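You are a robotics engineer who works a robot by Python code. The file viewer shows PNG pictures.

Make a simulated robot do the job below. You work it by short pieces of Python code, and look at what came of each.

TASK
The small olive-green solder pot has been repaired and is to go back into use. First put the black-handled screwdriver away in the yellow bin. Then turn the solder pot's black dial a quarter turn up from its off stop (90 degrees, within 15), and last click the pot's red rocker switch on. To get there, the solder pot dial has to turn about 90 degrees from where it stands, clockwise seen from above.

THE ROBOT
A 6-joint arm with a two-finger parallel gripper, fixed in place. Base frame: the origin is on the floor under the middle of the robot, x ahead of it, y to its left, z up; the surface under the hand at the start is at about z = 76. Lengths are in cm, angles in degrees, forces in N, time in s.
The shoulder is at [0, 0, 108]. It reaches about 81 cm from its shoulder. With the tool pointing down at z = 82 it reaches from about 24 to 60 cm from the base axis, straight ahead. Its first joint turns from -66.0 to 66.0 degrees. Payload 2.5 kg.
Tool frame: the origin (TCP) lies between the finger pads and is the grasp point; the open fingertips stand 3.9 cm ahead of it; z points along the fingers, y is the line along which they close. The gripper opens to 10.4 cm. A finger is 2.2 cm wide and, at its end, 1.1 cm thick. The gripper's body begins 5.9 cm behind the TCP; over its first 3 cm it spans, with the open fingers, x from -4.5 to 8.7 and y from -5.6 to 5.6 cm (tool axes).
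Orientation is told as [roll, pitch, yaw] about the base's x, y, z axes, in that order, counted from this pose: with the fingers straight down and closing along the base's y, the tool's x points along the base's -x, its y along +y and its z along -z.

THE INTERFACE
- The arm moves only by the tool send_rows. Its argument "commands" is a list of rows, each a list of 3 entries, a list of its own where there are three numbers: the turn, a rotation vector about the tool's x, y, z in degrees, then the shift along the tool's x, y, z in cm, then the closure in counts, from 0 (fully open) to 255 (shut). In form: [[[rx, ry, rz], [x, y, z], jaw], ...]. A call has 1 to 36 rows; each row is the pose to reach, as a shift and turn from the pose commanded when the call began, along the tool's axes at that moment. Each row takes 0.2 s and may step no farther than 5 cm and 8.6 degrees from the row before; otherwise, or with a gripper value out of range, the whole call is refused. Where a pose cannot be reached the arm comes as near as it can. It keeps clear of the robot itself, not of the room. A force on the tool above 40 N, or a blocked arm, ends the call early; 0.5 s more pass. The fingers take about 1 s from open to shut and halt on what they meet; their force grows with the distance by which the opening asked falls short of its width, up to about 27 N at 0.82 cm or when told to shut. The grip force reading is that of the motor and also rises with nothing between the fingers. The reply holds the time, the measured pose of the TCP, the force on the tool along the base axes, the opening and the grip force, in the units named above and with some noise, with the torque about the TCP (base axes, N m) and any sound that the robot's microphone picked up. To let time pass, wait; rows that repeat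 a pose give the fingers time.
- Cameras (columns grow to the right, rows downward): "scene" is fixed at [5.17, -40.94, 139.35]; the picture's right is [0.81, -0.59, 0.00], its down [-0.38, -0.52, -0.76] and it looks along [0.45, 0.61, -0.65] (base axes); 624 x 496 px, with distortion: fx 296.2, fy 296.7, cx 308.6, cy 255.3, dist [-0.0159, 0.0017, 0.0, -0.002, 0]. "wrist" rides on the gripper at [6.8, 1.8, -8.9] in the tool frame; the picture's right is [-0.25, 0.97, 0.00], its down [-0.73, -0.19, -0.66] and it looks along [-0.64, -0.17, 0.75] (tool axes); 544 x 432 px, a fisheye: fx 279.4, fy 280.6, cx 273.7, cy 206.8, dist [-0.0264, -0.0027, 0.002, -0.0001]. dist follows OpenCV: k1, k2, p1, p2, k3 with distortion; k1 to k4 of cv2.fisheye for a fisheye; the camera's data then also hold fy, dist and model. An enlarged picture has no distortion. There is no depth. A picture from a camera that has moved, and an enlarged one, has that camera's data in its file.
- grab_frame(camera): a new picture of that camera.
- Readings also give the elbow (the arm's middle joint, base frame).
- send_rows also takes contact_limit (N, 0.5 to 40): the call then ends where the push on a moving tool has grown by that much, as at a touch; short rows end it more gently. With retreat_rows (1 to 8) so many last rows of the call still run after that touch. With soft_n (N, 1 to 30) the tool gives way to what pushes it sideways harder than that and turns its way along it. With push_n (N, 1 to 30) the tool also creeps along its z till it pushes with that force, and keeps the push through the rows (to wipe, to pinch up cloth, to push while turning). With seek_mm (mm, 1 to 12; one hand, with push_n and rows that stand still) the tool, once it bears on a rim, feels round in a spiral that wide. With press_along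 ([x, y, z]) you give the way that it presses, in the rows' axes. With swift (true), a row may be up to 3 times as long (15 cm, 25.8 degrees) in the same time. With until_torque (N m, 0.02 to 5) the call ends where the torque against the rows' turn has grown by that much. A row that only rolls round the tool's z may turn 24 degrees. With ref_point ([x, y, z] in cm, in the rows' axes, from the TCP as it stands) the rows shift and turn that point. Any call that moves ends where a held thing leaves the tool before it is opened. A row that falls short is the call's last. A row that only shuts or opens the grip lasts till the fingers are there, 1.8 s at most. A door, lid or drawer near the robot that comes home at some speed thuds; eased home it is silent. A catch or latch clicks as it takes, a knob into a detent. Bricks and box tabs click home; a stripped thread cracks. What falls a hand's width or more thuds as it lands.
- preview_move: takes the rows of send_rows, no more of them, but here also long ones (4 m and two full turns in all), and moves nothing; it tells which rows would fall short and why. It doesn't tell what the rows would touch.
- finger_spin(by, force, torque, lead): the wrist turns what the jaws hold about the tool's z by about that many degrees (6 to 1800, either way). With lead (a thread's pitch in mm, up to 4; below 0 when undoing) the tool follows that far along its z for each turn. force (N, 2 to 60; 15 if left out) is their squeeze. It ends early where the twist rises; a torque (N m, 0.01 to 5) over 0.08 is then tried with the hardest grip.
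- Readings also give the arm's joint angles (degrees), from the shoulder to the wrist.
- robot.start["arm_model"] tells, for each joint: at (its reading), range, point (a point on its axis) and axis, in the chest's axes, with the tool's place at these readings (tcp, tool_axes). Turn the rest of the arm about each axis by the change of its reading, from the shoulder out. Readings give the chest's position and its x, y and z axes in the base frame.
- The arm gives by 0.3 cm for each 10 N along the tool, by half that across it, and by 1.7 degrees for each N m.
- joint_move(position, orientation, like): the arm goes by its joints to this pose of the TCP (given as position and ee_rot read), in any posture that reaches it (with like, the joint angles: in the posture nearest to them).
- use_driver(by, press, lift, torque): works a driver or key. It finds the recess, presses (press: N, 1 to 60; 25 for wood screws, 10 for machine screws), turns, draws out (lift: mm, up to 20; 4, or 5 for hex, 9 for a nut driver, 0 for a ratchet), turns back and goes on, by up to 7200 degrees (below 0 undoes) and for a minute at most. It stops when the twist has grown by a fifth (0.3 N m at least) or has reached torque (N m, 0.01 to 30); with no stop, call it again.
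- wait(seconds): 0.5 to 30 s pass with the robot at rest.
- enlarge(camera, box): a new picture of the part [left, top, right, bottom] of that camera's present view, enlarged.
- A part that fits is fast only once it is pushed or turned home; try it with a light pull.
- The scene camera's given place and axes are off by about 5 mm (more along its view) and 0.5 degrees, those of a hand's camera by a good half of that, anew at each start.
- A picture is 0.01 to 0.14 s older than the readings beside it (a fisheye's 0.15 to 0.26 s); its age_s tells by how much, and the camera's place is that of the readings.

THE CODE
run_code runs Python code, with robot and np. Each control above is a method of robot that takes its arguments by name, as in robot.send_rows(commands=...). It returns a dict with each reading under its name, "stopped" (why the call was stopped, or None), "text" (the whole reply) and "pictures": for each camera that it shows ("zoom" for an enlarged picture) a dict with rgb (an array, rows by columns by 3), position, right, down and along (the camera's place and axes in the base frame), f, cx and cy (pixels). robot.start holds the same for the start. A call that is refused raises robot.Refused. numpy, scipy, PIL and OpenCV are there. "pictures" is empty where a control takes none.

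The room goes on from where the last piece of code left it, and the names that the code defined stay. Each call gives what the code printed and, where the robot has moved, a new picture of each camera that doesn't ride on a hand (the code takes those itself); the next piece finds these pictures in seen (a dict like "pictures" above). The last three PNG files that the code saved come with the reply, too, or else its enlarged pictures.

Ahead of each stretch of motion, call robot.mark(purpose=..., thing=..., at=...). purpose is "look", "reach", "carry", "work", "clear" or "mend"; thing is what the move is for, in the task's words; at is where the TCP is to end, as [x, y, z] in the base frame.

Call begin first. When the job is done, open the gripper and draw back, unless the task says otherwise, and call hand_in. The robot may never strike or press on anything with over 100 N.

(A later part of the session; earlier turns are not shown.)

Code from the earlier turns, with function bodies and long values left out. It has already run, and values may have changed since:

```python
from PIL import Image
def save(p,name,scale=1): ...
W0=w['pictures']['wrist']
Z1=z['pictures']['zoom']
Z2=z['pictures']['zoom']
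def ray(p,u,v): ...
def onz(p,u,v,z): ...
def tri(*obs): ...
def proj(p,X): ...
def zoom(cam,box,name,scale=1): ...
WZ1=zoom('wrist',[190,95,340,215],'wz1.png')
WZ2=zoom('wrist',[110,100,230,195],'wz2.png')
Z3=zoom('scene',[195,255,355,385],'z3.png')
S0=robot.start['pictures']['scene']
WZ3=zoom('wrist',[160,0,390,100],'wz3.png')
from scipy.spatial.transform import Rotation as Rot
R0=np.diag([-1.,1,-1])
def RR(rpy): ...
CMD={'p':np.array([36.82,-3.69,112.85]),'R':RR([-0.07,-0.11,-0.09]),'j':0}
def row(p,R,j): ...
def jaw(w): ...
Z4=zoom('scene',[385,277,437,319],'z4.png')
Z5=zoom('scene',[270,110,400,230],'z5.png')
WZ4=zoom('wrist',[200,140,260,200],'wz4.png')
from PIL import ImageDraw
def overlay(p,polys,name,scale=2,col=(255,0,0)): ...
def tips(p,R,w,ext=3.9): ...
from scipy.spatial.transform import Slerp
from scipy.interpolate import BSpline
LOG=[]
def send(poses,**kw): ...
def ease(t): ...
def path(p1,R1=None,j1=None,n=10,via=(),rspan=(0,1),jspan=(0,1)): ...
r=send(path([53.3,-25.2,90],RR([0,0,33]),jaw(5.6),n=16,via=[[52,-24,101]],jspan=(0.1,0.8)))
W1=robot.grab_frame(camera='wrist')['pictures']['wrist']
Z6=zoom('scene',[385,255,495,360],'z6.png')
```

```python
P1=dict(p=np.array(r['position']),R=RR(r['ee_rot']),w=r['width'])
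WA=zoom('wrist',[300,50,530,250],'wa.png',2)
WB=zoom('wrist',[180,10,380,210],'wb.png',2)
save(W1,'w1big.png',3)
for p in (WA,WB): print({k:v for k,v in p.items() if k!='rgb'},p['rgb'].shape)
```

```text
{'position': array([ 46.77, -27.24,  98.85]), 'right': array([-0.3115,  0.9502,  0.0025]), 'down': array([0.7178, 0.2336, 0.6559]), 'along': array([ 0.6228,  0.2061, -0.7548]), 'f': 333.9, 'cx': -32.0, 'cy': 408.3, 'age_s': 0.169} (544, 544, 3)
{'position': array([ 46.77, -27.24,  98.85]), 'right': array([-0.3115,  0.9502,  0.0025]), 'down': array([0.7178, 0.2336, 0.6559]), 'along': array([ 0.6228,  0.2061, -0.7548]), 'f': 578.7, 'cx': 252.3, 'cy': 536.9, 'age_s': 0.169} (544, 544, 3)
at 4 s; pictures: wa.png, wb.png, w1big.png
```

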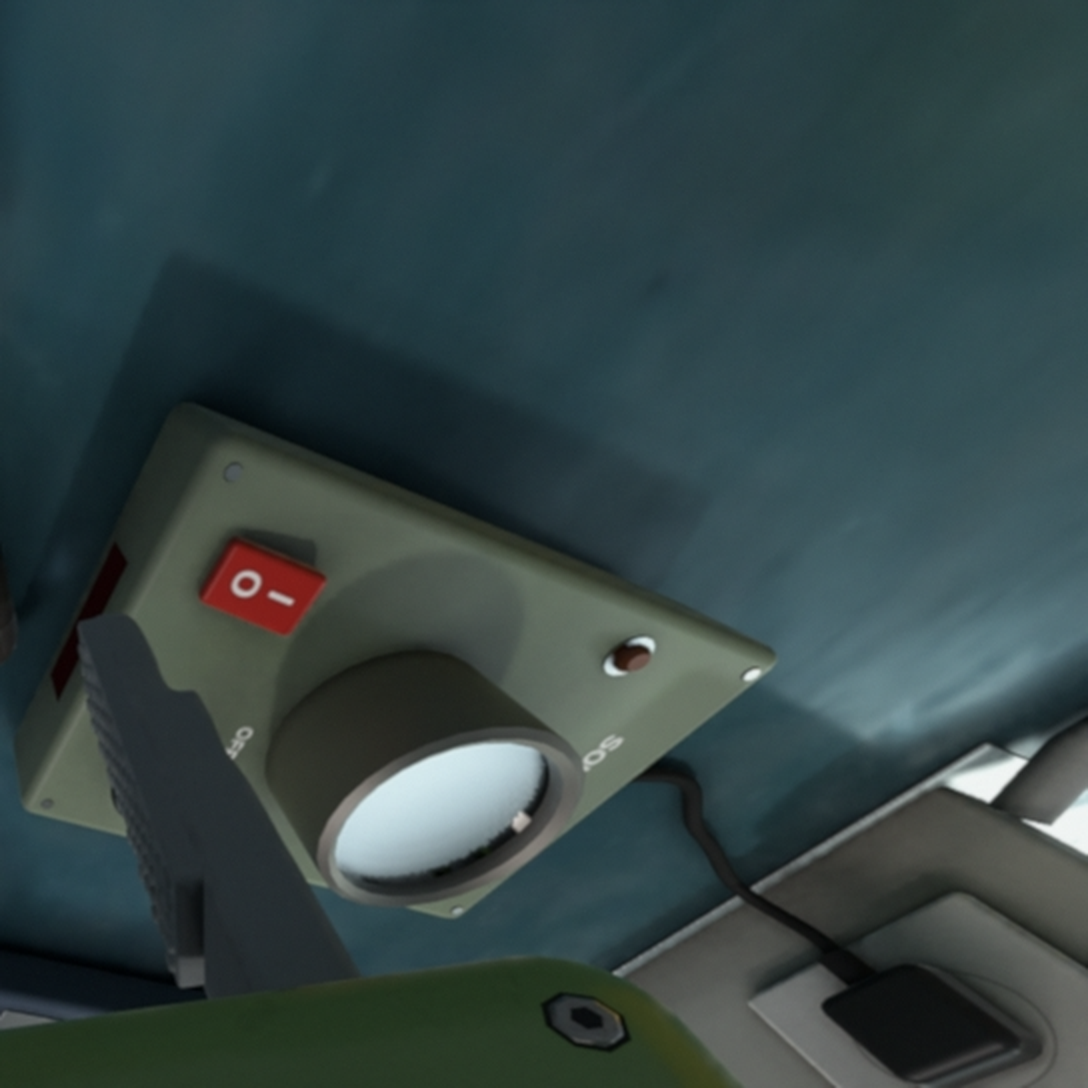

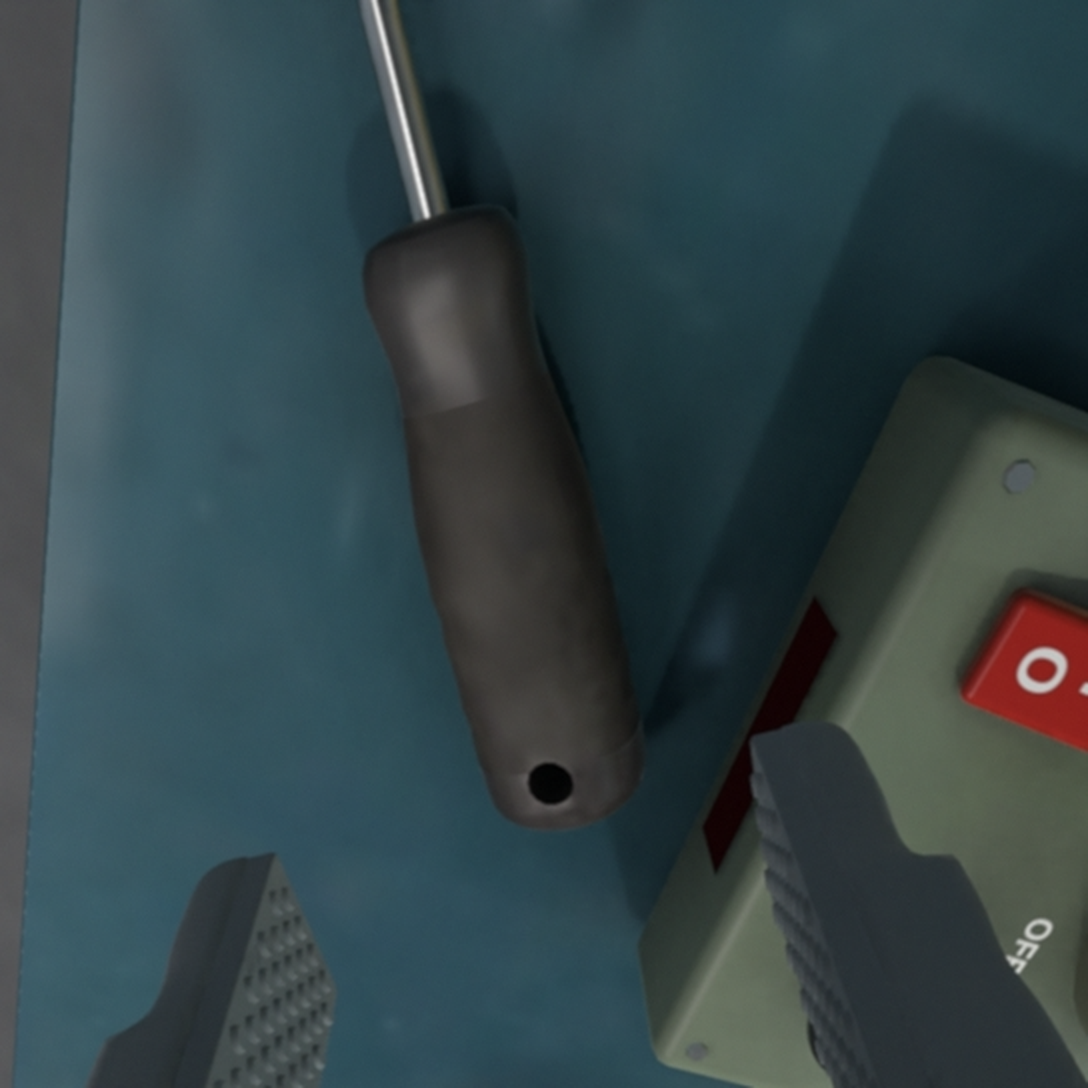

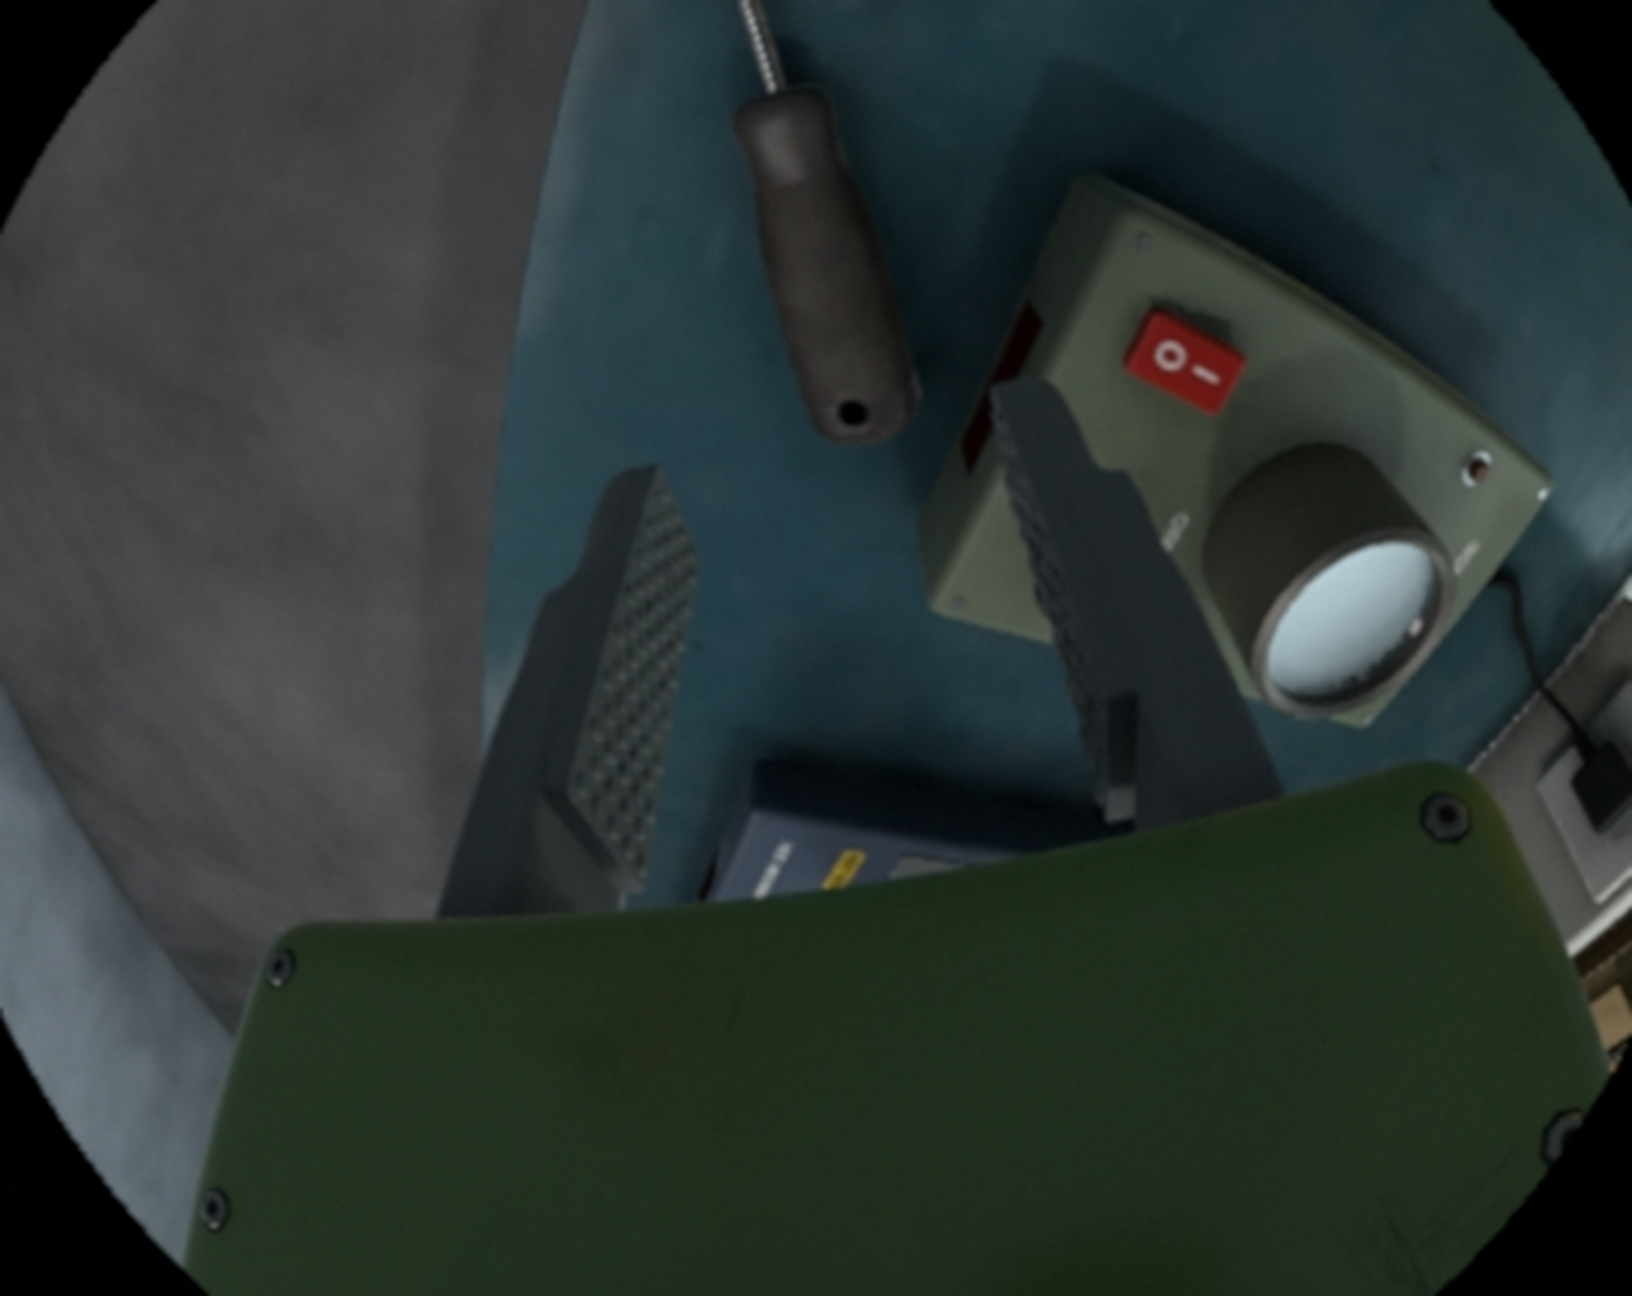

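```python
from scipy.optimize import least_squares
P0=dict(p=np.array([36.81,-3.70,112.85]),R=RR([-0.07,-0.11,-0.09]),w=10.38)
def camR(p): return np.array([p['right'],p['down'],p['along']]).T
for P,W in ((P0,W0),(P1,W1)):
    print(P['R'].T@(W['position']-P['p']), (P['R'].T@camR(W)).round(4).T.tolist())
MR=Rot.from_matrix([P0['R'].T@camR(W0),P1['R'].T@camR(W1)]).mean().as_matrix()
MP=(P0['R'].T@(W0['position']-P0['p'])+P1['R'].T@(W1['position']-P1['p']))/2
def toolpose(W):
    R=Rot.from_matrix(camR(W)).as_matrix()@MR.T; return np.array(W['position'])-R@MP,R
POSES=[toolpose(W0),toolpose(W1)]
def sc(u,v,s): return ((u+0.5)/s-0.5,(v+0.5)/s-0.5)
# (name, cam, pose index, picture, (u,v))
OBS=[('s1','s',0,Z1,(345,380.5)),('s1','w',0,WZ1,(66.5,261.5)),('s1','w',1,WB,sc(1019,476,2)),
('s2','s',0,Z1,(490.5,272.5)),('s2','w',0,WZ1,(150.5,435.5)),('s2','w',1,WB,sc(697,1051,2)),
('s3','s',0,Z1,(88,163.5)),('s3','w',0,WZ1,(436,170)),('s3','w',1,WA,sc(752,675,2)),
('s4','s',0,Z1,(230,83)),('s4','w',0,WZ1,(471.5,366.5)),('s4','w',1,WA,sc(457,911,2)),
('O','s',0,Z4,(219,406)),('O','w',0,WZ4,(180,195)),('O','w',1,WB,sc(1042,670,2)),
('I','s',0,Z4,(183,368)),('I','w',0,WZ4,(220,190)),('I','w',1,WA,sc(280,598,2)),
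('hole','s',0,Z2,(320,91)),('hole','w',0,WZ2,(435,432)),('hole','w',1,WB,sc(550,783,2)),
('dial','s',0,Z4,(401,205)),('dial','w',0,WZ4,(307.5,436)),
('tip','s',0,Z2,(273,475)),('tip','w',0,WZ2,(107,179)),
('T_lo-','w',1,W1,sc(280,967,3)),('T_lo+','w',1,W1,sc(1445,817,3)),('T_up-','w',1,W1,sc(213,1209,3)),
('T_lo+','s',1,Z6,sc(541,259,2)),('T_lo-','s',1,Z6,sc(1028,377,2)),('T_up+','s',1,Z6,sc(572,176,2)),('T_up-','s',1,Z6,sc(1075,293,2)),
('T_lo-','s',0,Z5,sc(637,485,2)),('T_up-','s',0,Z5,sc(644,358,2)),('T_lo+','s',0,Z5,sc(352,337,2)),
('T_f1-','w',1,WB,sc(274,853,2)),('T_f1+','w',1,WB,sc(751,738,2)),('B_f1-','w',1,WB,sc(335,990,2)),('T_f1-','s',1,Z6,sc(777,601,2)),
('T_f0-','w',0,WZ2,(367,339)),('T_f0+','w',0,WZ3,(454,438)),('T_f0+','s',0,Z5,sc(396,747,2)),('B_f0+','s',0,Z5,sc(464,722,2)),('T_f0-','s',0,Z5,sc(678,942,2))]
def key(n): return 'T_'+n[2:-1] if n[:2] in('T_','B_') else n
INIT={'T_lo':[2,4.7,-6.5],'T_up':[2,4.7,-9.5],'T_f1':[1.1,2.8,2.6],'T_f0':[1.1,5.2,3.9]}
def fixcam(p,cam,x,k=None):
    q=dict(p); R=camR(p); o=np.array(p['position'],float)
    if cam=='s':
        o=o+R@x[0:3]; R=R@Rot.from_rotvec(x[3:6],degrees=True).as_matrix()
    else:
        o=o+R@x[6:9]; R=R@Rot.from_rotvec(x[9:12],degrees=True).as_matrix()
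        if k is not None:
            d=x[12+6*k:18+6*k]; dR=Rot.from_rotvec(d[3:],degrees=True).as_matrix(); t=POSES[k][0]
            o=t+d[:3]+dR@(o-t); R=dR@R
    q.update(position=o,right=R[:,0],down=R[:,1],along=R[:,2]); return q
def bundle(verbose=True):
    global XB,PT
    names=sorted({key(o[0]) for o in OBS}); nb=12+6*len(POSES)
    x0=np.r_[np.zeros(nb),np.concatenate([INIT.get(n,[1.1,1.5,2] if n[:2]=='T_' else [45,-10,80]) for n in names])]
    sig=np.r_[[.35,.35,.6],[.35]*3,[.2,.2,.3],[.2]*3,([.04]*3+[.06]*3)*len(POSES)]
    def res(x):
        out=[x[:nb]/sig]
        for n,cam,k,p,uv in OBS:
            i=names.index(key(n)); X=x[nb+3*i:nb+3*i+3].copy()
            if n[:2] in('T_','B_'):
                if n[-1]=='-': X[1]*=-1
                if n[0]=='B': X[0]*=-1
                d=x[12+6*k:18+6*k]
                X=POSES[k][0]+d[:3]+Rot.from_rotvec(d[3:],degrees=True).as_matrix()@POSES[k][1]@X
            s=(0.0007 if cam=='s' else 0.0015)*(2 if '_f' in n else 1)
            out.append((proj(fixcam(p,cam,x,k),X)-np.array(uv))/p['f']/s)
        return np.concatenate(out)
    s=least_squares(res,x0,loss='soft_l1',f_scale=2); XB=s.x
    sd=np.sqrt(np.diag(np.linalg.inv(s.jac.T@s.jac)))
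    PT={n:s.x[nb+3*i:nb+3*i+3] for i,n in enumerate(names)}
    print('cost',s.cost,'scene',s.x[:6].round(2),'wrist',s.x[6:12].round(2))
    for i,n in enumerate(names): print(n,PT[n].round(2),sd[nb+3*i:nb+3*i+3].round(2))
    rr=s.fun[nb:].reshape(-1,2)
    print([(o[0],o[1],o[2],e.round(1).tolist()) for o,e in zip(OBS,rr) if np.abs(e).max()>1.8])
bundle()
WBf=fixcam(WB,'w',XB,1); Z2f=fixcam(Z2,'s',XB)
for a,b in [((403,415),(556,385)),((428,570),(603,535)),((480,765),(640,725))]:
    A=onz(WBf,*sc(*a,2),77.7);B=onz(WBf,*sc(*b,2),77.7); print(((A+B)/2).round(2),np.linalg.norm(A-B).round(2))
print('pot bottom corner',tri((WBf,*sc(928,357,2)),(fixcam(Z6,'s',XB),*sc(229,755,2))))
```

```text
[ 6.76599208  1.87853027 -8.85530775] [[-0.2535, 0.9673, -0.001], [-0.7285, -0.1916, -0.6577], [-0.6363, -0.1661, 0.7532]]
[ 6.6909128   1.78138714 -8.84859569] [[-0.2546, 0.967, -0.0004], [-0.7307, -0.1926, -0.655], [-0.6335, -0.1666, 0.7556]]
cost 10.246818576613407 scene [ 0.08  0.35 -0.52 -0.25 -0.38  0.3 ] wrist [-0.29 -0.12 -0.44  0.32 -0.17  0.01]
I [ 50.53 -16.62  81.7 ] [0.07 0.06 0.27]
O [ 50.51 -17.62  81.52] [0.07 0.06 0.27]
T_f0 [1.04 5.3  4.1 ] [0.05 0.04 0.26]
T_f1 [1.06 2.87 3.19] [0.03 0.03 0.26]
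T_lo [ 2.42  4.71 -6.67] [0.06 0.02 0.25]
T_up [ 2.42  4.72 -9.14] [0.06 0.02 0.25]
dial [ 57.04 -16.81  82.64] [0.12 0.07 0.3 ]
hole [ 55.78 -23.74  79.06] [0.09 0.06 0.3 ]
s1 [ 48.34 -19.25  80.83] [0.07 0.06 0.27]
s2 [ 59.64 -19.24  80.89] [0.11 0.07 0.29]
s3 [48.33 -0.8  80.81] [0.08 0.08 0.27]
s4 [59.73 -0.8  80.81] [0.09 0.09 0.28]
tip [ 39.76 -33.89  76.38] [0.09 0.07 0.28]
[]
[ 50.4  -26.81  77.7 ] 2.53
[ 52.46 -25.52  77.7 ] 3.13
[ 55.6  -23.56  77.7 ] 3.22
pot bottom corner (array([ 47.68, -19.83,  76.56]), [0.04, 0.04])
at 4 s; pictures: none, as the robot has not moved
```

```python
robot.mark(purpose='reach',thing='black-handled screwdriver',at=[52.8,-25.35,79.4])
ps=path([52.78,-25.38,79.4],RR([0,0,32.2]),jaw(5.1),n=9,via=[[52.8,-25.36,85]],jspan=(0,0.1))
ps+= [(ps[-1][0],ps[-1][1],255)]
r=send(ps)
W2=robot.grab_frame(camera='wrist')['pictures']['wrist']; save(W2,'w2.png',2)
Z7=zoom('scene',[375,290,495,405],'z7.png',2)
```

```text
t: 6.8
position: [52.86, -25.38, 79.29]
ee_rot: [0.1, 0.1, 32.4]
wrist_force: [0.6, -0.4, -0.7]
wrist_torque: [0.01, 0.05, -0.02]
width: 3.34
grasp_force: 26.6
joint angles: [25.7, 83.3, 0.0, 31.5, -21.8, 77.2, -79.9]
elbow: [30.12, -14.29, 108.98]
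joints allow a turn about the tool's z of: [250.0, -90.0]
chest position: [-0.03, -0.04, 107.93]
chest axes: [[1.0, 0.0, 0.0], [0.0, 1.0, 0.0], [0.0, 0.0, 1.0]]
at 7 s; pictures: scene, w2.png, z7.png
```

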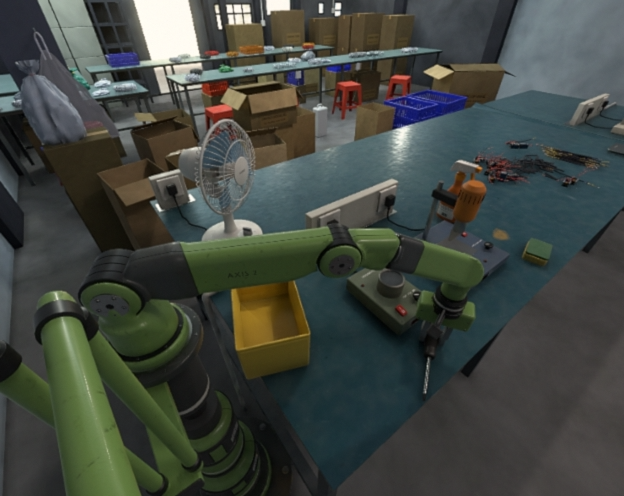

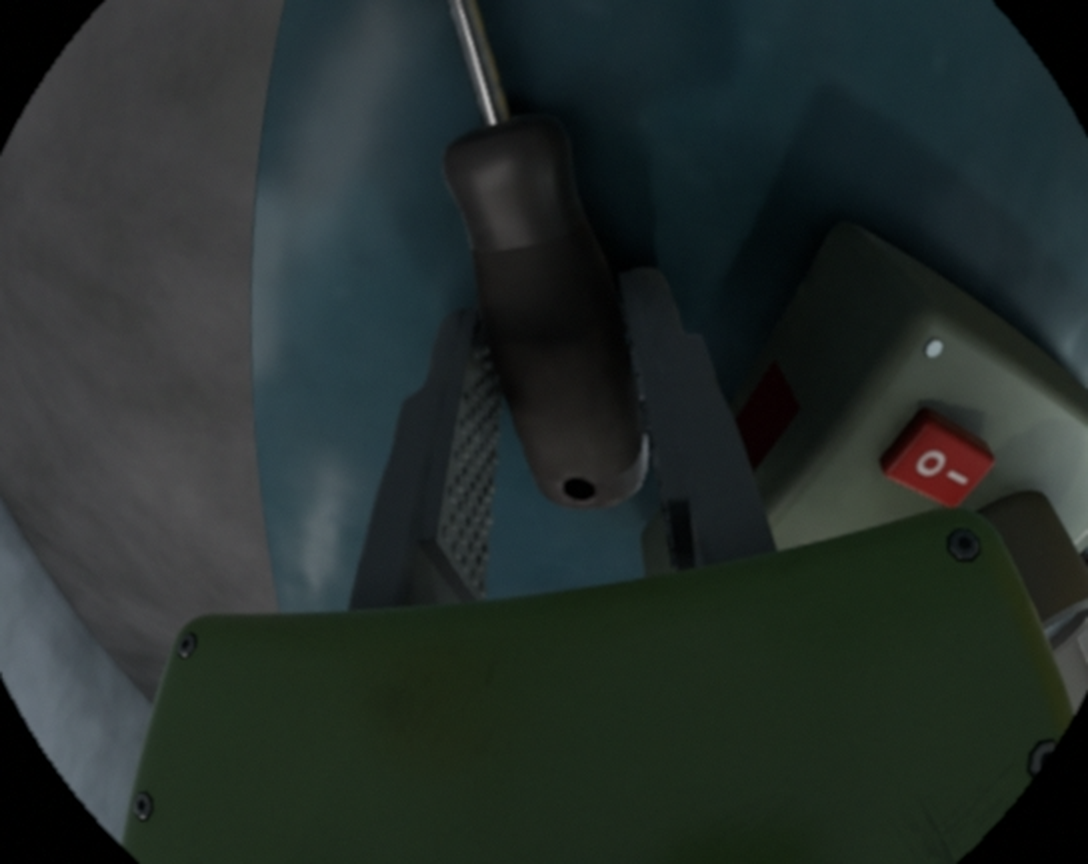

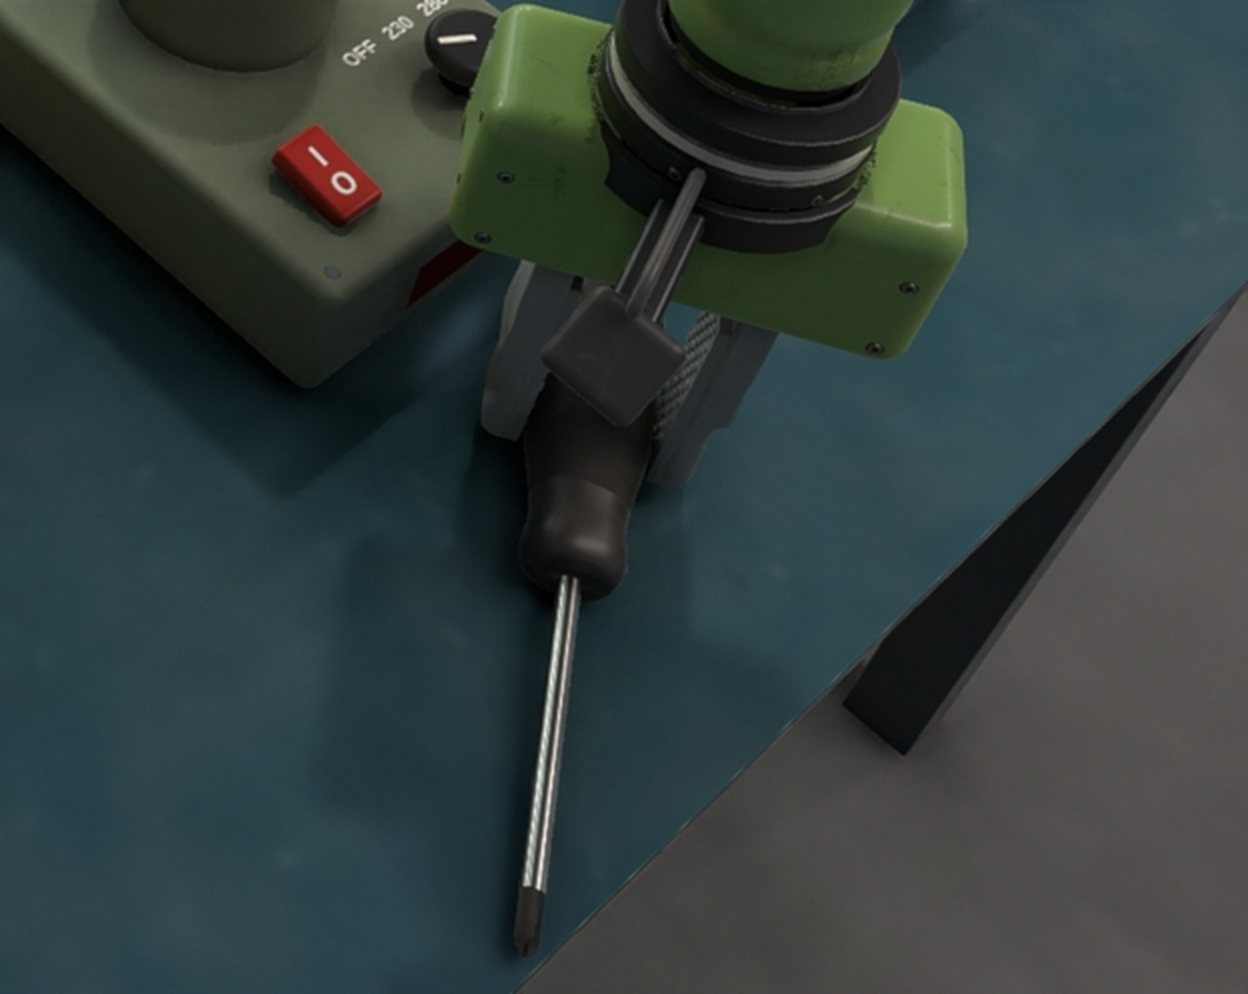

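```python
POSES.append(toolpose(W2))
OBS+=[('s1','w',2,W2,sc(934,348,2)),('O','w',2,W2,sc(931,463,2)),('I','w',2,W2,sc(958,478,2)),
('T_lo+','s',2,Z7,sc(483,237,2)),('T_lo-','s',2,Z7,sc(874,348,2)),('T_up+','s',2,Z7,sc(505,177,2)),('T_up-','s',2,Z7,sc(909,288,2)),
('T_f2-','w',2,W2,sc(477,307,2)),('T_f2+','w',2,W2,sc(621,272,2)),('tip2','s',2,Z7,sc(526,955,2))][:-1]
def bundle(verbose=True):
    global XB,PT
    names=sorted({key(o[0]) for o in OBS}); nb=12+6*len(POSES)
    x0=np.r_[np.zeros(nb),np.concatenate([PT.get(n,INIT.get(n,[1.1,1.5,2] if n[:2]=='T_' else [45,-10,80])) for n in names])]
    sig=np.r_[[.35,.35,.6],[.35]*3,[.2,.2,.3],[.2]*3,([.04]*3+[.1]*3)*len(POSES)]
    def res(x):
        out=[x[:nb]/sig]
        for n,cam,k,p,uv in OBS:
            i=names.index(key(n)); X=x[nb+3*i:nb+3*i+3].copy()
            if n[:2] in('T_','B_'):
                if n[-1]=='-': X[1]*=-1
                if n[0]=='B': X[0]*=-1
                d=x[12+6*k:18+6*k]
                X=POSES[k][0]+d[:3]+Rot.from_rotvec(d[3:],degrees=True).as_matrix()@POSES[k][1]@X
            s=(0.0007 if cam=='s' else 0.0015)*(2 if '_f' in n else 1)
            out.append((proj(fixcam(p,cam,x,k),X)-np.array(uv))/p['f']/s)
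        i0=nb+3*names.index('T_f0')
        out.append([(x[i0+2]-3.88)/0.04])
        for i,n in enumerate(names):
            if n[:3]=='T_f' and n!='T_f0': out.append([(x[nb+3*i]-x[i0])/0.01])
        return np.concatenate(out)
    s=least_squares(res,x0,loss='soft_l1',f_scale=2); XB=s.x
    sd=np.sqrt(np.diag(np.linalg.inv(s.jac.T@s.jac)))
    PT={n:s.x[nb+3*i:nb+3*i+3] for i,n in enumerate(names)}
    print('cost',s.cost,'scene',s.x[:6].round(2),'wrist',s.x[6:12].round(2))
    for i,n in enumerate(names): print(n,PT[n].round(2),sd[nb+3*i:nb+3*i+3].round(2))
    rr=s.fun[nb:nb+2*len(OBS)].reshape(-1,2)
    print([(o[0],o[1],o[2],e.round(1).tolist()) for o,e in zip(OBS,rr) if np.abs(e).max()>1.8])
bundle()
S=lambda p:fixcam(p,'s',XB)
Wc=lambda p,k=None:fixcam(p,'w',XB,k)
print('BR',tri((S(Z3),444,300),(Wc(WZ3,0),49,171)),'FR',tri((S(Z3),359,22),(Wc(WZ3,0),477,238)),'FRlip',tri((S(Z3),344,24),(Wc(WZ3,0),485,213)))
for n,(u,v) in dict(BL=(163,364),BR=(445,299),FR=(361,21),FL=(139,60),FLlip=(157,56),FRlip=(344,24)).items(): print(n,onz(S(Z3),u,v,88.3).round(2))
for n,(u,v) in dict(BRbot=(440,419),BLbot=(205,474),FRin=(362,149),FLin=(181,182)).items(): print(n,onz(S(Z3),u,v,76.1).round(2))
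print('front wall top R',tri((S(Z3),349,84),(Wc(WZ3,0),453,209)))
print('floor back R',onz(Wc(WZ3,0),112,166,76.3),'floor back',onz(Wc(WZ3,0),103,10,76.3),'floor front R',onz(Wc(WZ3,0),422,205,76.3),onz(Wc(WZ3,0),472,10,76.3))
tipw=onz(S(Z7),*sc(526,955,2),76.7); endw=onz(S(Z2),308,78,78.6)
print(tipw,endw,POSES[2][1].T@(tipw-POSES[2][0]),POSES[2][1].T@(endw-POSES[2][0]))
Z8=zoom('scene',[195,255,355,385],'z8.png',2)
save(WZ3,'wz3.png',2)
```

```text
cost 13.190605307447274 scene [ 0.05  0.21 -0.67 -0.24 -0.35  0.34] wrist [-0.29  0.01 -0.58  0.32 -0.2   0.02]
I [ 50.5  -16.67  81.96] [0.05 0.06 0.09]
O [ 50.5  -17.65  81.72] [0.05 0.05 0.09]
T_f0 [1.05 5.29 3.89] [0.03 0.04 0.04]
T_f1 [1.05 2.87 3.  ] [0.03 0.03 0.08]
T_f2 [1.05 1.81 2.66] [0.03 0.03 0.09]
T_lo [ 2.42  4.71 -6.86] [0.05 0.02 0.07]
T_up [ 2.42  4.72 -9.33] [0.06 0.02 0.07]
dial [ 57.03 -16.85  82.85] [0.12 0.07 0.15]
hole [ 55.76 -23.77  79.28] [0.09 0.06 0.15]
s1 [ 48.31 -19.28  81.08] [0.05 0.05 0.09]
s2 [ 59.61 -19.28  81.11] [0.1  0.07 0.14]
s3 [48.32 -0.84 81.02] [0.07 0.07 0.1 ]
s4 [59.71 -0.84 81.03] [0.09 0.09 0.12]
tip [ 39.73 -33.92  76.6 ] [0.08 0.06 0.13]
[]
BR (array([ 25.58, -12.81,  88.28]), [0.04, 0.04]) FR (array([34.2 ,  8.79, 88.16]), [0.03, 0.03]) FRlip (array([33.2 ,  9.16, 88.25]), [0.01, 0.01])
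BL [11.77 -7.37 88.3 ]
BR [ 25.62 -12.78  88.3 ]
FR [34.27  8.68 88.3 ]
FL [20.37 14.2  88.3 ]
FLlip [21.49 13.84 88.3 ]
FRlip [33.16  9.11 88.3 ]
BRbot [ 25.27 -12.63  76.1 ]
BLbot [12.24 -7.29 76.1 ]
FRin [33.4   8.41 76.1 ]
FLin [21.01 13.6  76.1 ]
front wall top R (array([33.1 ,  9.03, 82.64]), [0.01, 0.01])
floor back R [ 25.11585827 -12.24922207  76.3       ] floor back [18.66238313 -9.56282663 76.3       ] floor front R [32.83577648  8.63224928 76.3       ] [24.43133988 12.04816311 76.3       ]
[ 39.51765352 -33.78102267  76.7       ] [ 56.53065386 -22.74249467  78.6       ] [15.63731665  0.21143872  2.81051023] [-4.63618554  0.44170377  0.85261131]
at 7 s; pictures: z8.png, wz3.png
```

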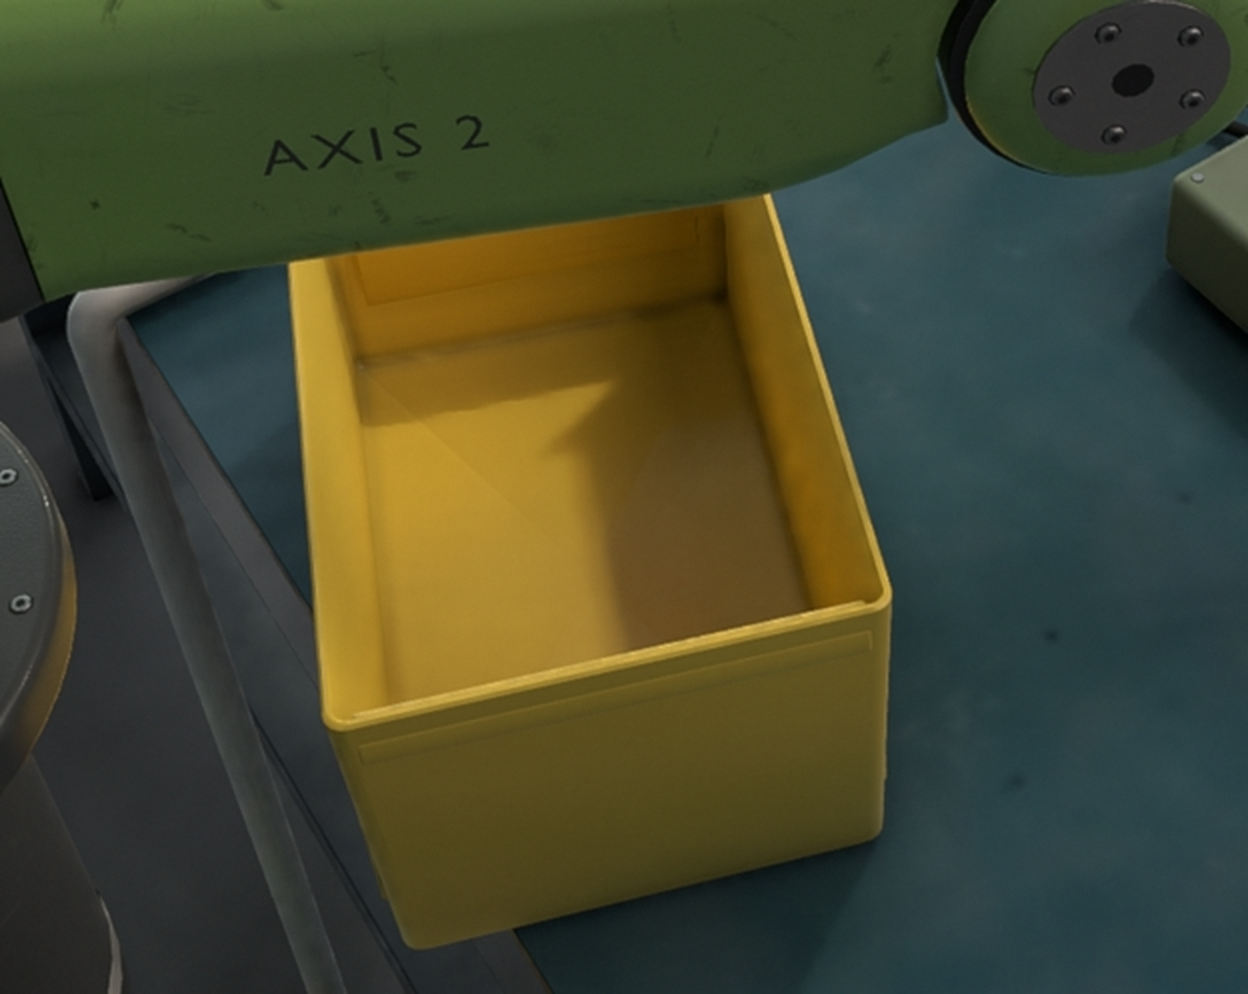

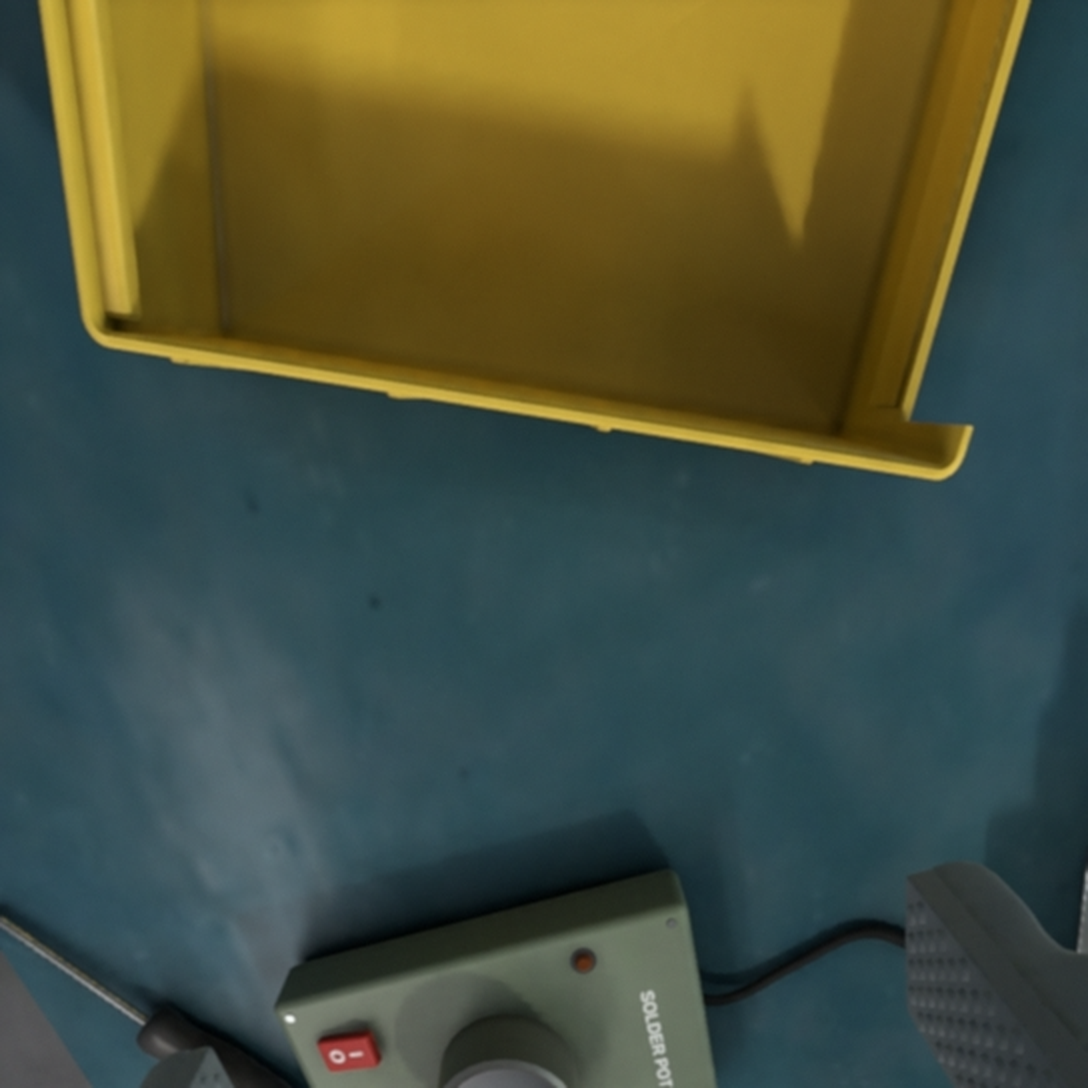

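```python
print('fan base',onz(S(S0),232,238,77))
BC=np.array([23.0,0.68,0]); BU=np.array([np.cos(np.radians(68.2)),np.sin(np.radians(68.2)),0]); BV=np.array([-BU[1],BU[0],0])
def binp(s,t,z): return BC+BU*s+BV*t+[0,0,z]
ps=path(binp(6.6,0,93.5),RR([0,0,68.5]),255,n=24,via=[[52.6,-25.2,96],[38,-8,99],binp(6.6,-1,98.5)],rspan=(0.2,0.9))
pv=robot.preview_move(commands=[row(*q) for q in ps]+[row(binp(5.35,0,79.3),RR([0,0,68.5]),255)])['text']; print(pv)
if pv.startswith('every row'):
    robot.mark(purpose='carry',thing='black-handled screwdriver',at=binp(5.35,0,79.6).round(1).tolist())
    r=send(ps)
    W3=robot.grab_frame(camera='wrist')['pictures']['wrist']; save(W3,'w3.png',2)
    Z9=zoom('scene',[185,215,375,385],'z9.png',2)
```

```text
fan base [31.53538193 41.35967429 77.        ]
every row is in reach
t: 12.0
position: [25.63, 6.98, 93.39]
ee_rot: [0.0, -0.1, 68.3]
wrist_force: [0.3, 0.0, -1.0]
wrist_torque: [0.08, -0.03, 0.02]
width: 3.34
grasp_force: 27.0
joint angles: [-15.1, 19.5, 0.0, 138.1, -6.4, 26.0, -59.9]
elbow: [12.73, 3.11, 138.3]
joints allow a turn about the tool's z of: [230.0, -110.0]
chest position: [-0.03, -0.04, 107.93]
chest axes: [[1.0, 0.0, 0.0], [0.0, 1.0, 0.0], [0.0, 0.0, 1.0]]
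at 12 s; pictures: scene, w3.png, z9.png
```

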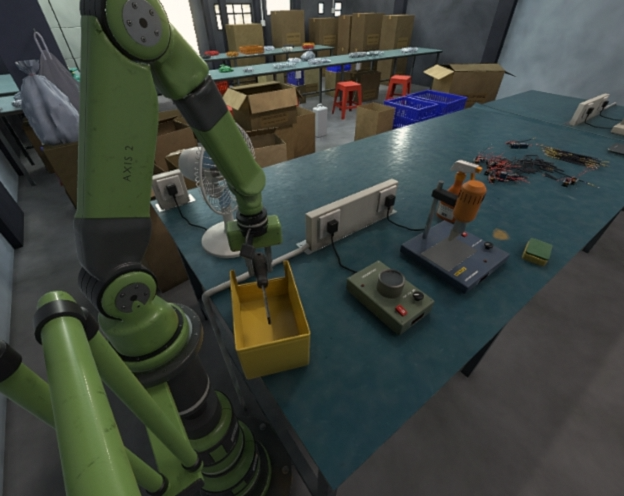

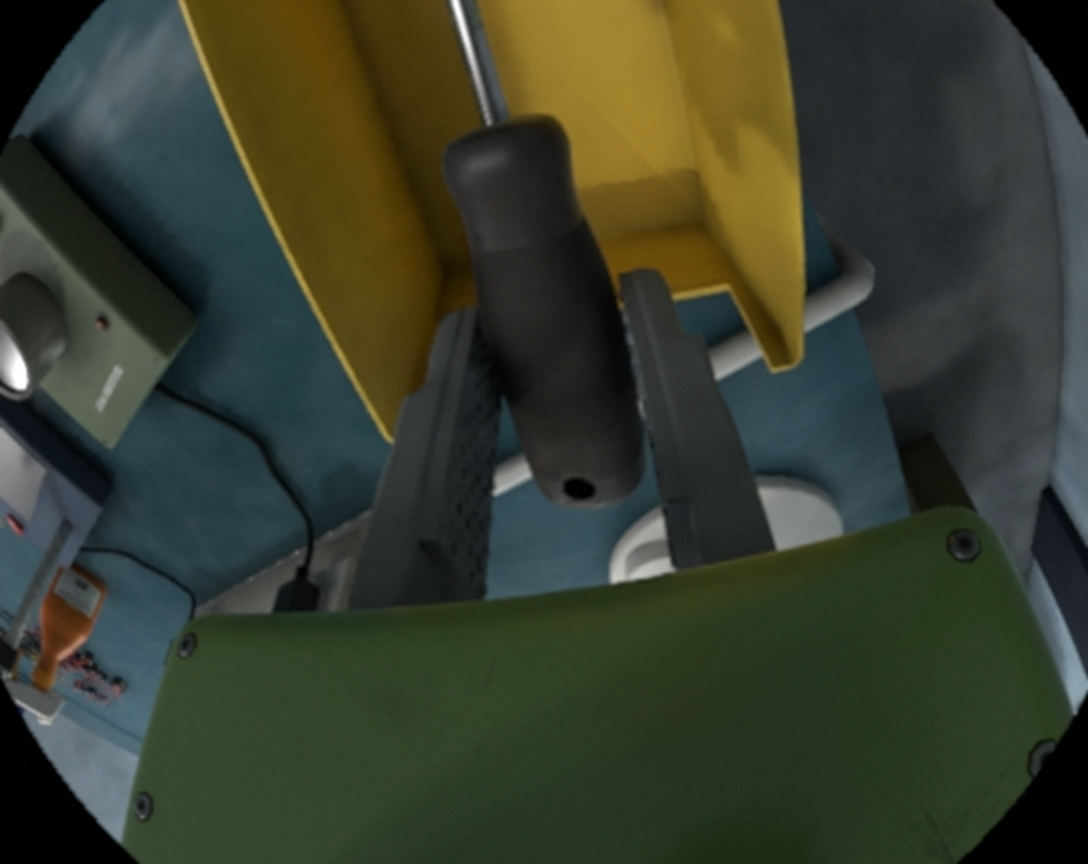

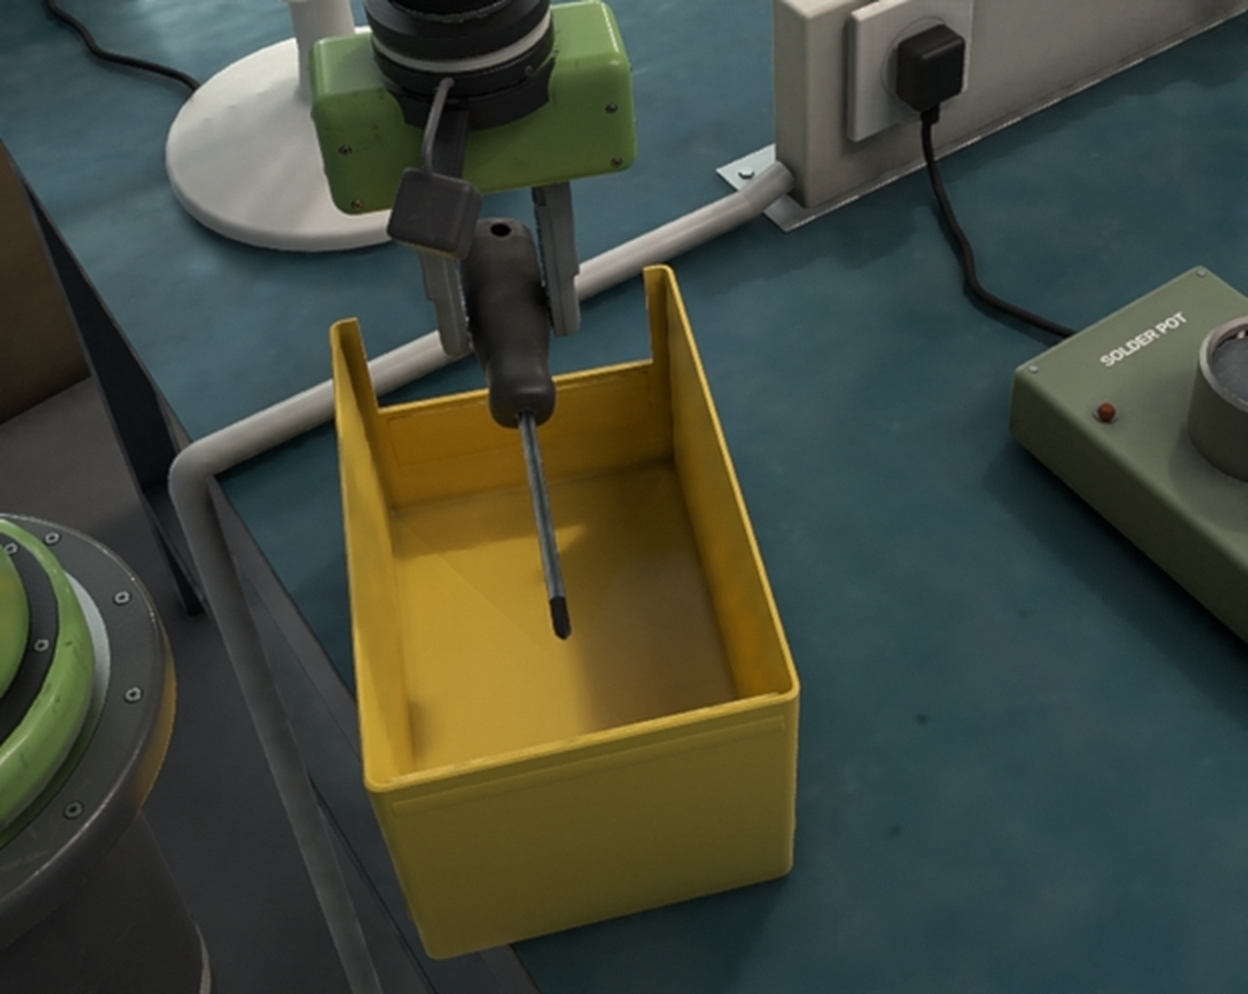

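```python
POSES.append(toolpose(W3))
OBS+=[('T_lo+','s',3,Z9,sc(357,204,2)),('T_lo-','s',3,Z9,sc(617,162,2)),('T_up+','s',3,Z9,sc(345,150,2)),('T_up-','s',3,Z9,sc(612,107,2)),
('FLlip','s',3,Z9,sc(357,318,2)),('FLlip','w',3,W3,sc(771,372,2)),('FLlow','s',3,Z9,sc(379,409,2)),('FLlow','w',3,W3,sc(728,290,2)),
('FRlip','s',3,Z9,sc(643,267,2)),('FRlip','w',0,WZ3,(485.5,213)),('s4','w',3,W3,sc(110,440,2))]
bundle()
def tb(X): d=np.array(X)-BC; return np.array([d@BU,d@BV,d[2]]).round(2)
for n in('FLlip','FLlow','FRlip'): print(n,tb(PT[n]))
print('tcp',tb(POSES[3][0]),'tip',tb(onz(S(Z9),*sc(563,640,2),90.75)),'end',tb(onz(S(Z9),*sc(498,218,2),93.0)))
print('end wrist',tb(onz(Wc(W3,3),*sc(590,505,2),93.0)),tb(onz(Wc(W3,3),*sc(590,505,2),92.7)))
print('hole',tb(tri((Wc(W3,3),*sc(579,488,2)),(S(Z9),*sc(501,230,2)))[0]))
print('floor FL',tb(tri((Wc(W3,3),*sc(706,226,2)),(S(Z9),*sc(394,512,2)))[0]),'floor FR',tb(tri((Wc(W3,3),*sc(444,277,2)),(S(Z9),*sc(672,461,2)))[0]))
for uv in [(185,0),(300,275),(782,0),(803,250)]: print(tb(onz(Wc(W3,3),*sc(*uv,2),88.25)))
```

```text
cost 25.99181220185862 scene [ 0.06  0.06 -0.26 -0.42 -0.23  0.33] wrist [-0.26  0.02 -0.47  0.34 -0.29 -0.  ]
FLlip [21.72 13.81 88.13] [0.07 0.24 0.26]
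FLlow [21.73 13.63 82.6 ] [0.07 0.19 0.26]
FRlip [33.29  9.01 88.37] [0.07 0.09 0.15]
I [ 50.57 -16.71  81.91] [0.05 0.05 0.09]
O [ 50.56 -17.69  81.68] [0.05 0.05 0.09]
T_f0 [1.03 5.25 3.89] [0.03 0.03 0.04]
T_f1 [1.03 2.84 2.96] [0.03 0.03 0.08]
T_f2 [1.03 1.79 2.64] [0.03 0.03 0.09]
T_lo [ 2.35  4.69 -6.79] [0.05 0.02 0.07]
T_up [ 2.35  4.7  -9.26] [0.05 0.02 0.07]
dial [ 57.07 -16.89  82.79] [0.12 0.07 0.15]
hole [ 55.8  -23.79  79.26] [0.09 0.05 0.14]
s1 [ 48.38 -19.31  81.05] [0.05 0.05 0.09]
s2 [ 59.65 -19.31  81.07] [0.1  0.07 0.14]
s3 [48.42 -0.92 80.91] [0.06 0.07 0.1 ]
s4 [59.81 -0.86 80.83] [0.08 0.08 0.11]
tip [ 39.81 -33.89  76.64] [0.08 0.06 0.13]
[]
FLlip [11.71  6.06 88.13]
FLlow [11.55  5.99 82.6 ]
FRlip [11.56 -6.46 88.37]
tcp [ 6.59 -0.24 93.38] tip [-9.130e+00  7.000e-02  9.075e+01] end [10.97 -0.49 93.  ]
end wrist [10.96 -0.42 93.  ] [11.31 -0.48 92.7 ]
hole [ 9.95 -0.51 93.2 ]
floor FL [11.52  6.57 75.74] floor FR [10.67 -7.1  76.54]
[-5.32 -7.57 88.25]
[ 4.23 -7.68 88.25]
[-0.2   7.37 88.25]
[ 7.22  7.2  88.25]
at 12 s; pictures: none, as the robot has not moved
```

```python
r=send(path(binp(5.45,0,81.0),None,255,n=10,via=[binp(6.4,0,90),binp(5.45,0,88)]))
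r=send([(binp(5.45,0,z),CMD['R'],255) for z in np.arange(80.7,79.2,-0.2)],contact_limit=2.5)
W4=robot.grab_frame(camera='wrist')['pictures']['wrist']; save(W4,'w4.png',2)
Z10=zoom('scene',[185,215,375,385],'z10.png',2)
```

```text
t: 14.4
position: [25.01, 5.88, 80.92]
ee_rot: [0.0, -0.1, 68.3]
wrist_force: [0.0, -0.2, -0.4]
wrist_torque: [0.02, 0.0, -0.02]
width: 3.34
grasp_force: 27.1
joint angles: [-13.0, 46.0, 0.0, 139.7, 1.2, -6.7, -53.1]
elbow: [25.02, 5.95, 128.66]
joints allow a turn about the tool's z of: [230.0, -120.0]
chest position: [-0.03, -0.04, 107.93]
chest axes: [[1.0, 0.0, 0.0], [0.0, 1.0, 0.0], [0.0, 0.0, 1.0]]
t: 16.3
position: [24.93, 5.68, 79.79]
ee_rot: [0.0, -0.1, 68.3]
wrist_force: [-1.0, -0.3, -1.0]
wrist_torque: [0.01, -0.01, 0.0]
width: 3.34
grasp_force: 26.8
joint angles: [-12.9, 48.6, 0.0, 139.0, 1.8, -8.7, -52.8]
elbow: [25.98, 6.11, 127.9]
joints allow a turn about the tool's z of: [230.0, -120.0]
chest position: [-0.03, -0.04, 107.93]
chest axes: [[1.0, 0.0, 0.0], [0.0, 1.0, 0.0], [0.0, 0.0, 1.0]]
stopped in row 7: the force on the tool changed by as much as was asked; the commanded pose now lies on the row's line, as far along as the tool got
at 16 s; pictures: scene, w4.png, z10.png
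```

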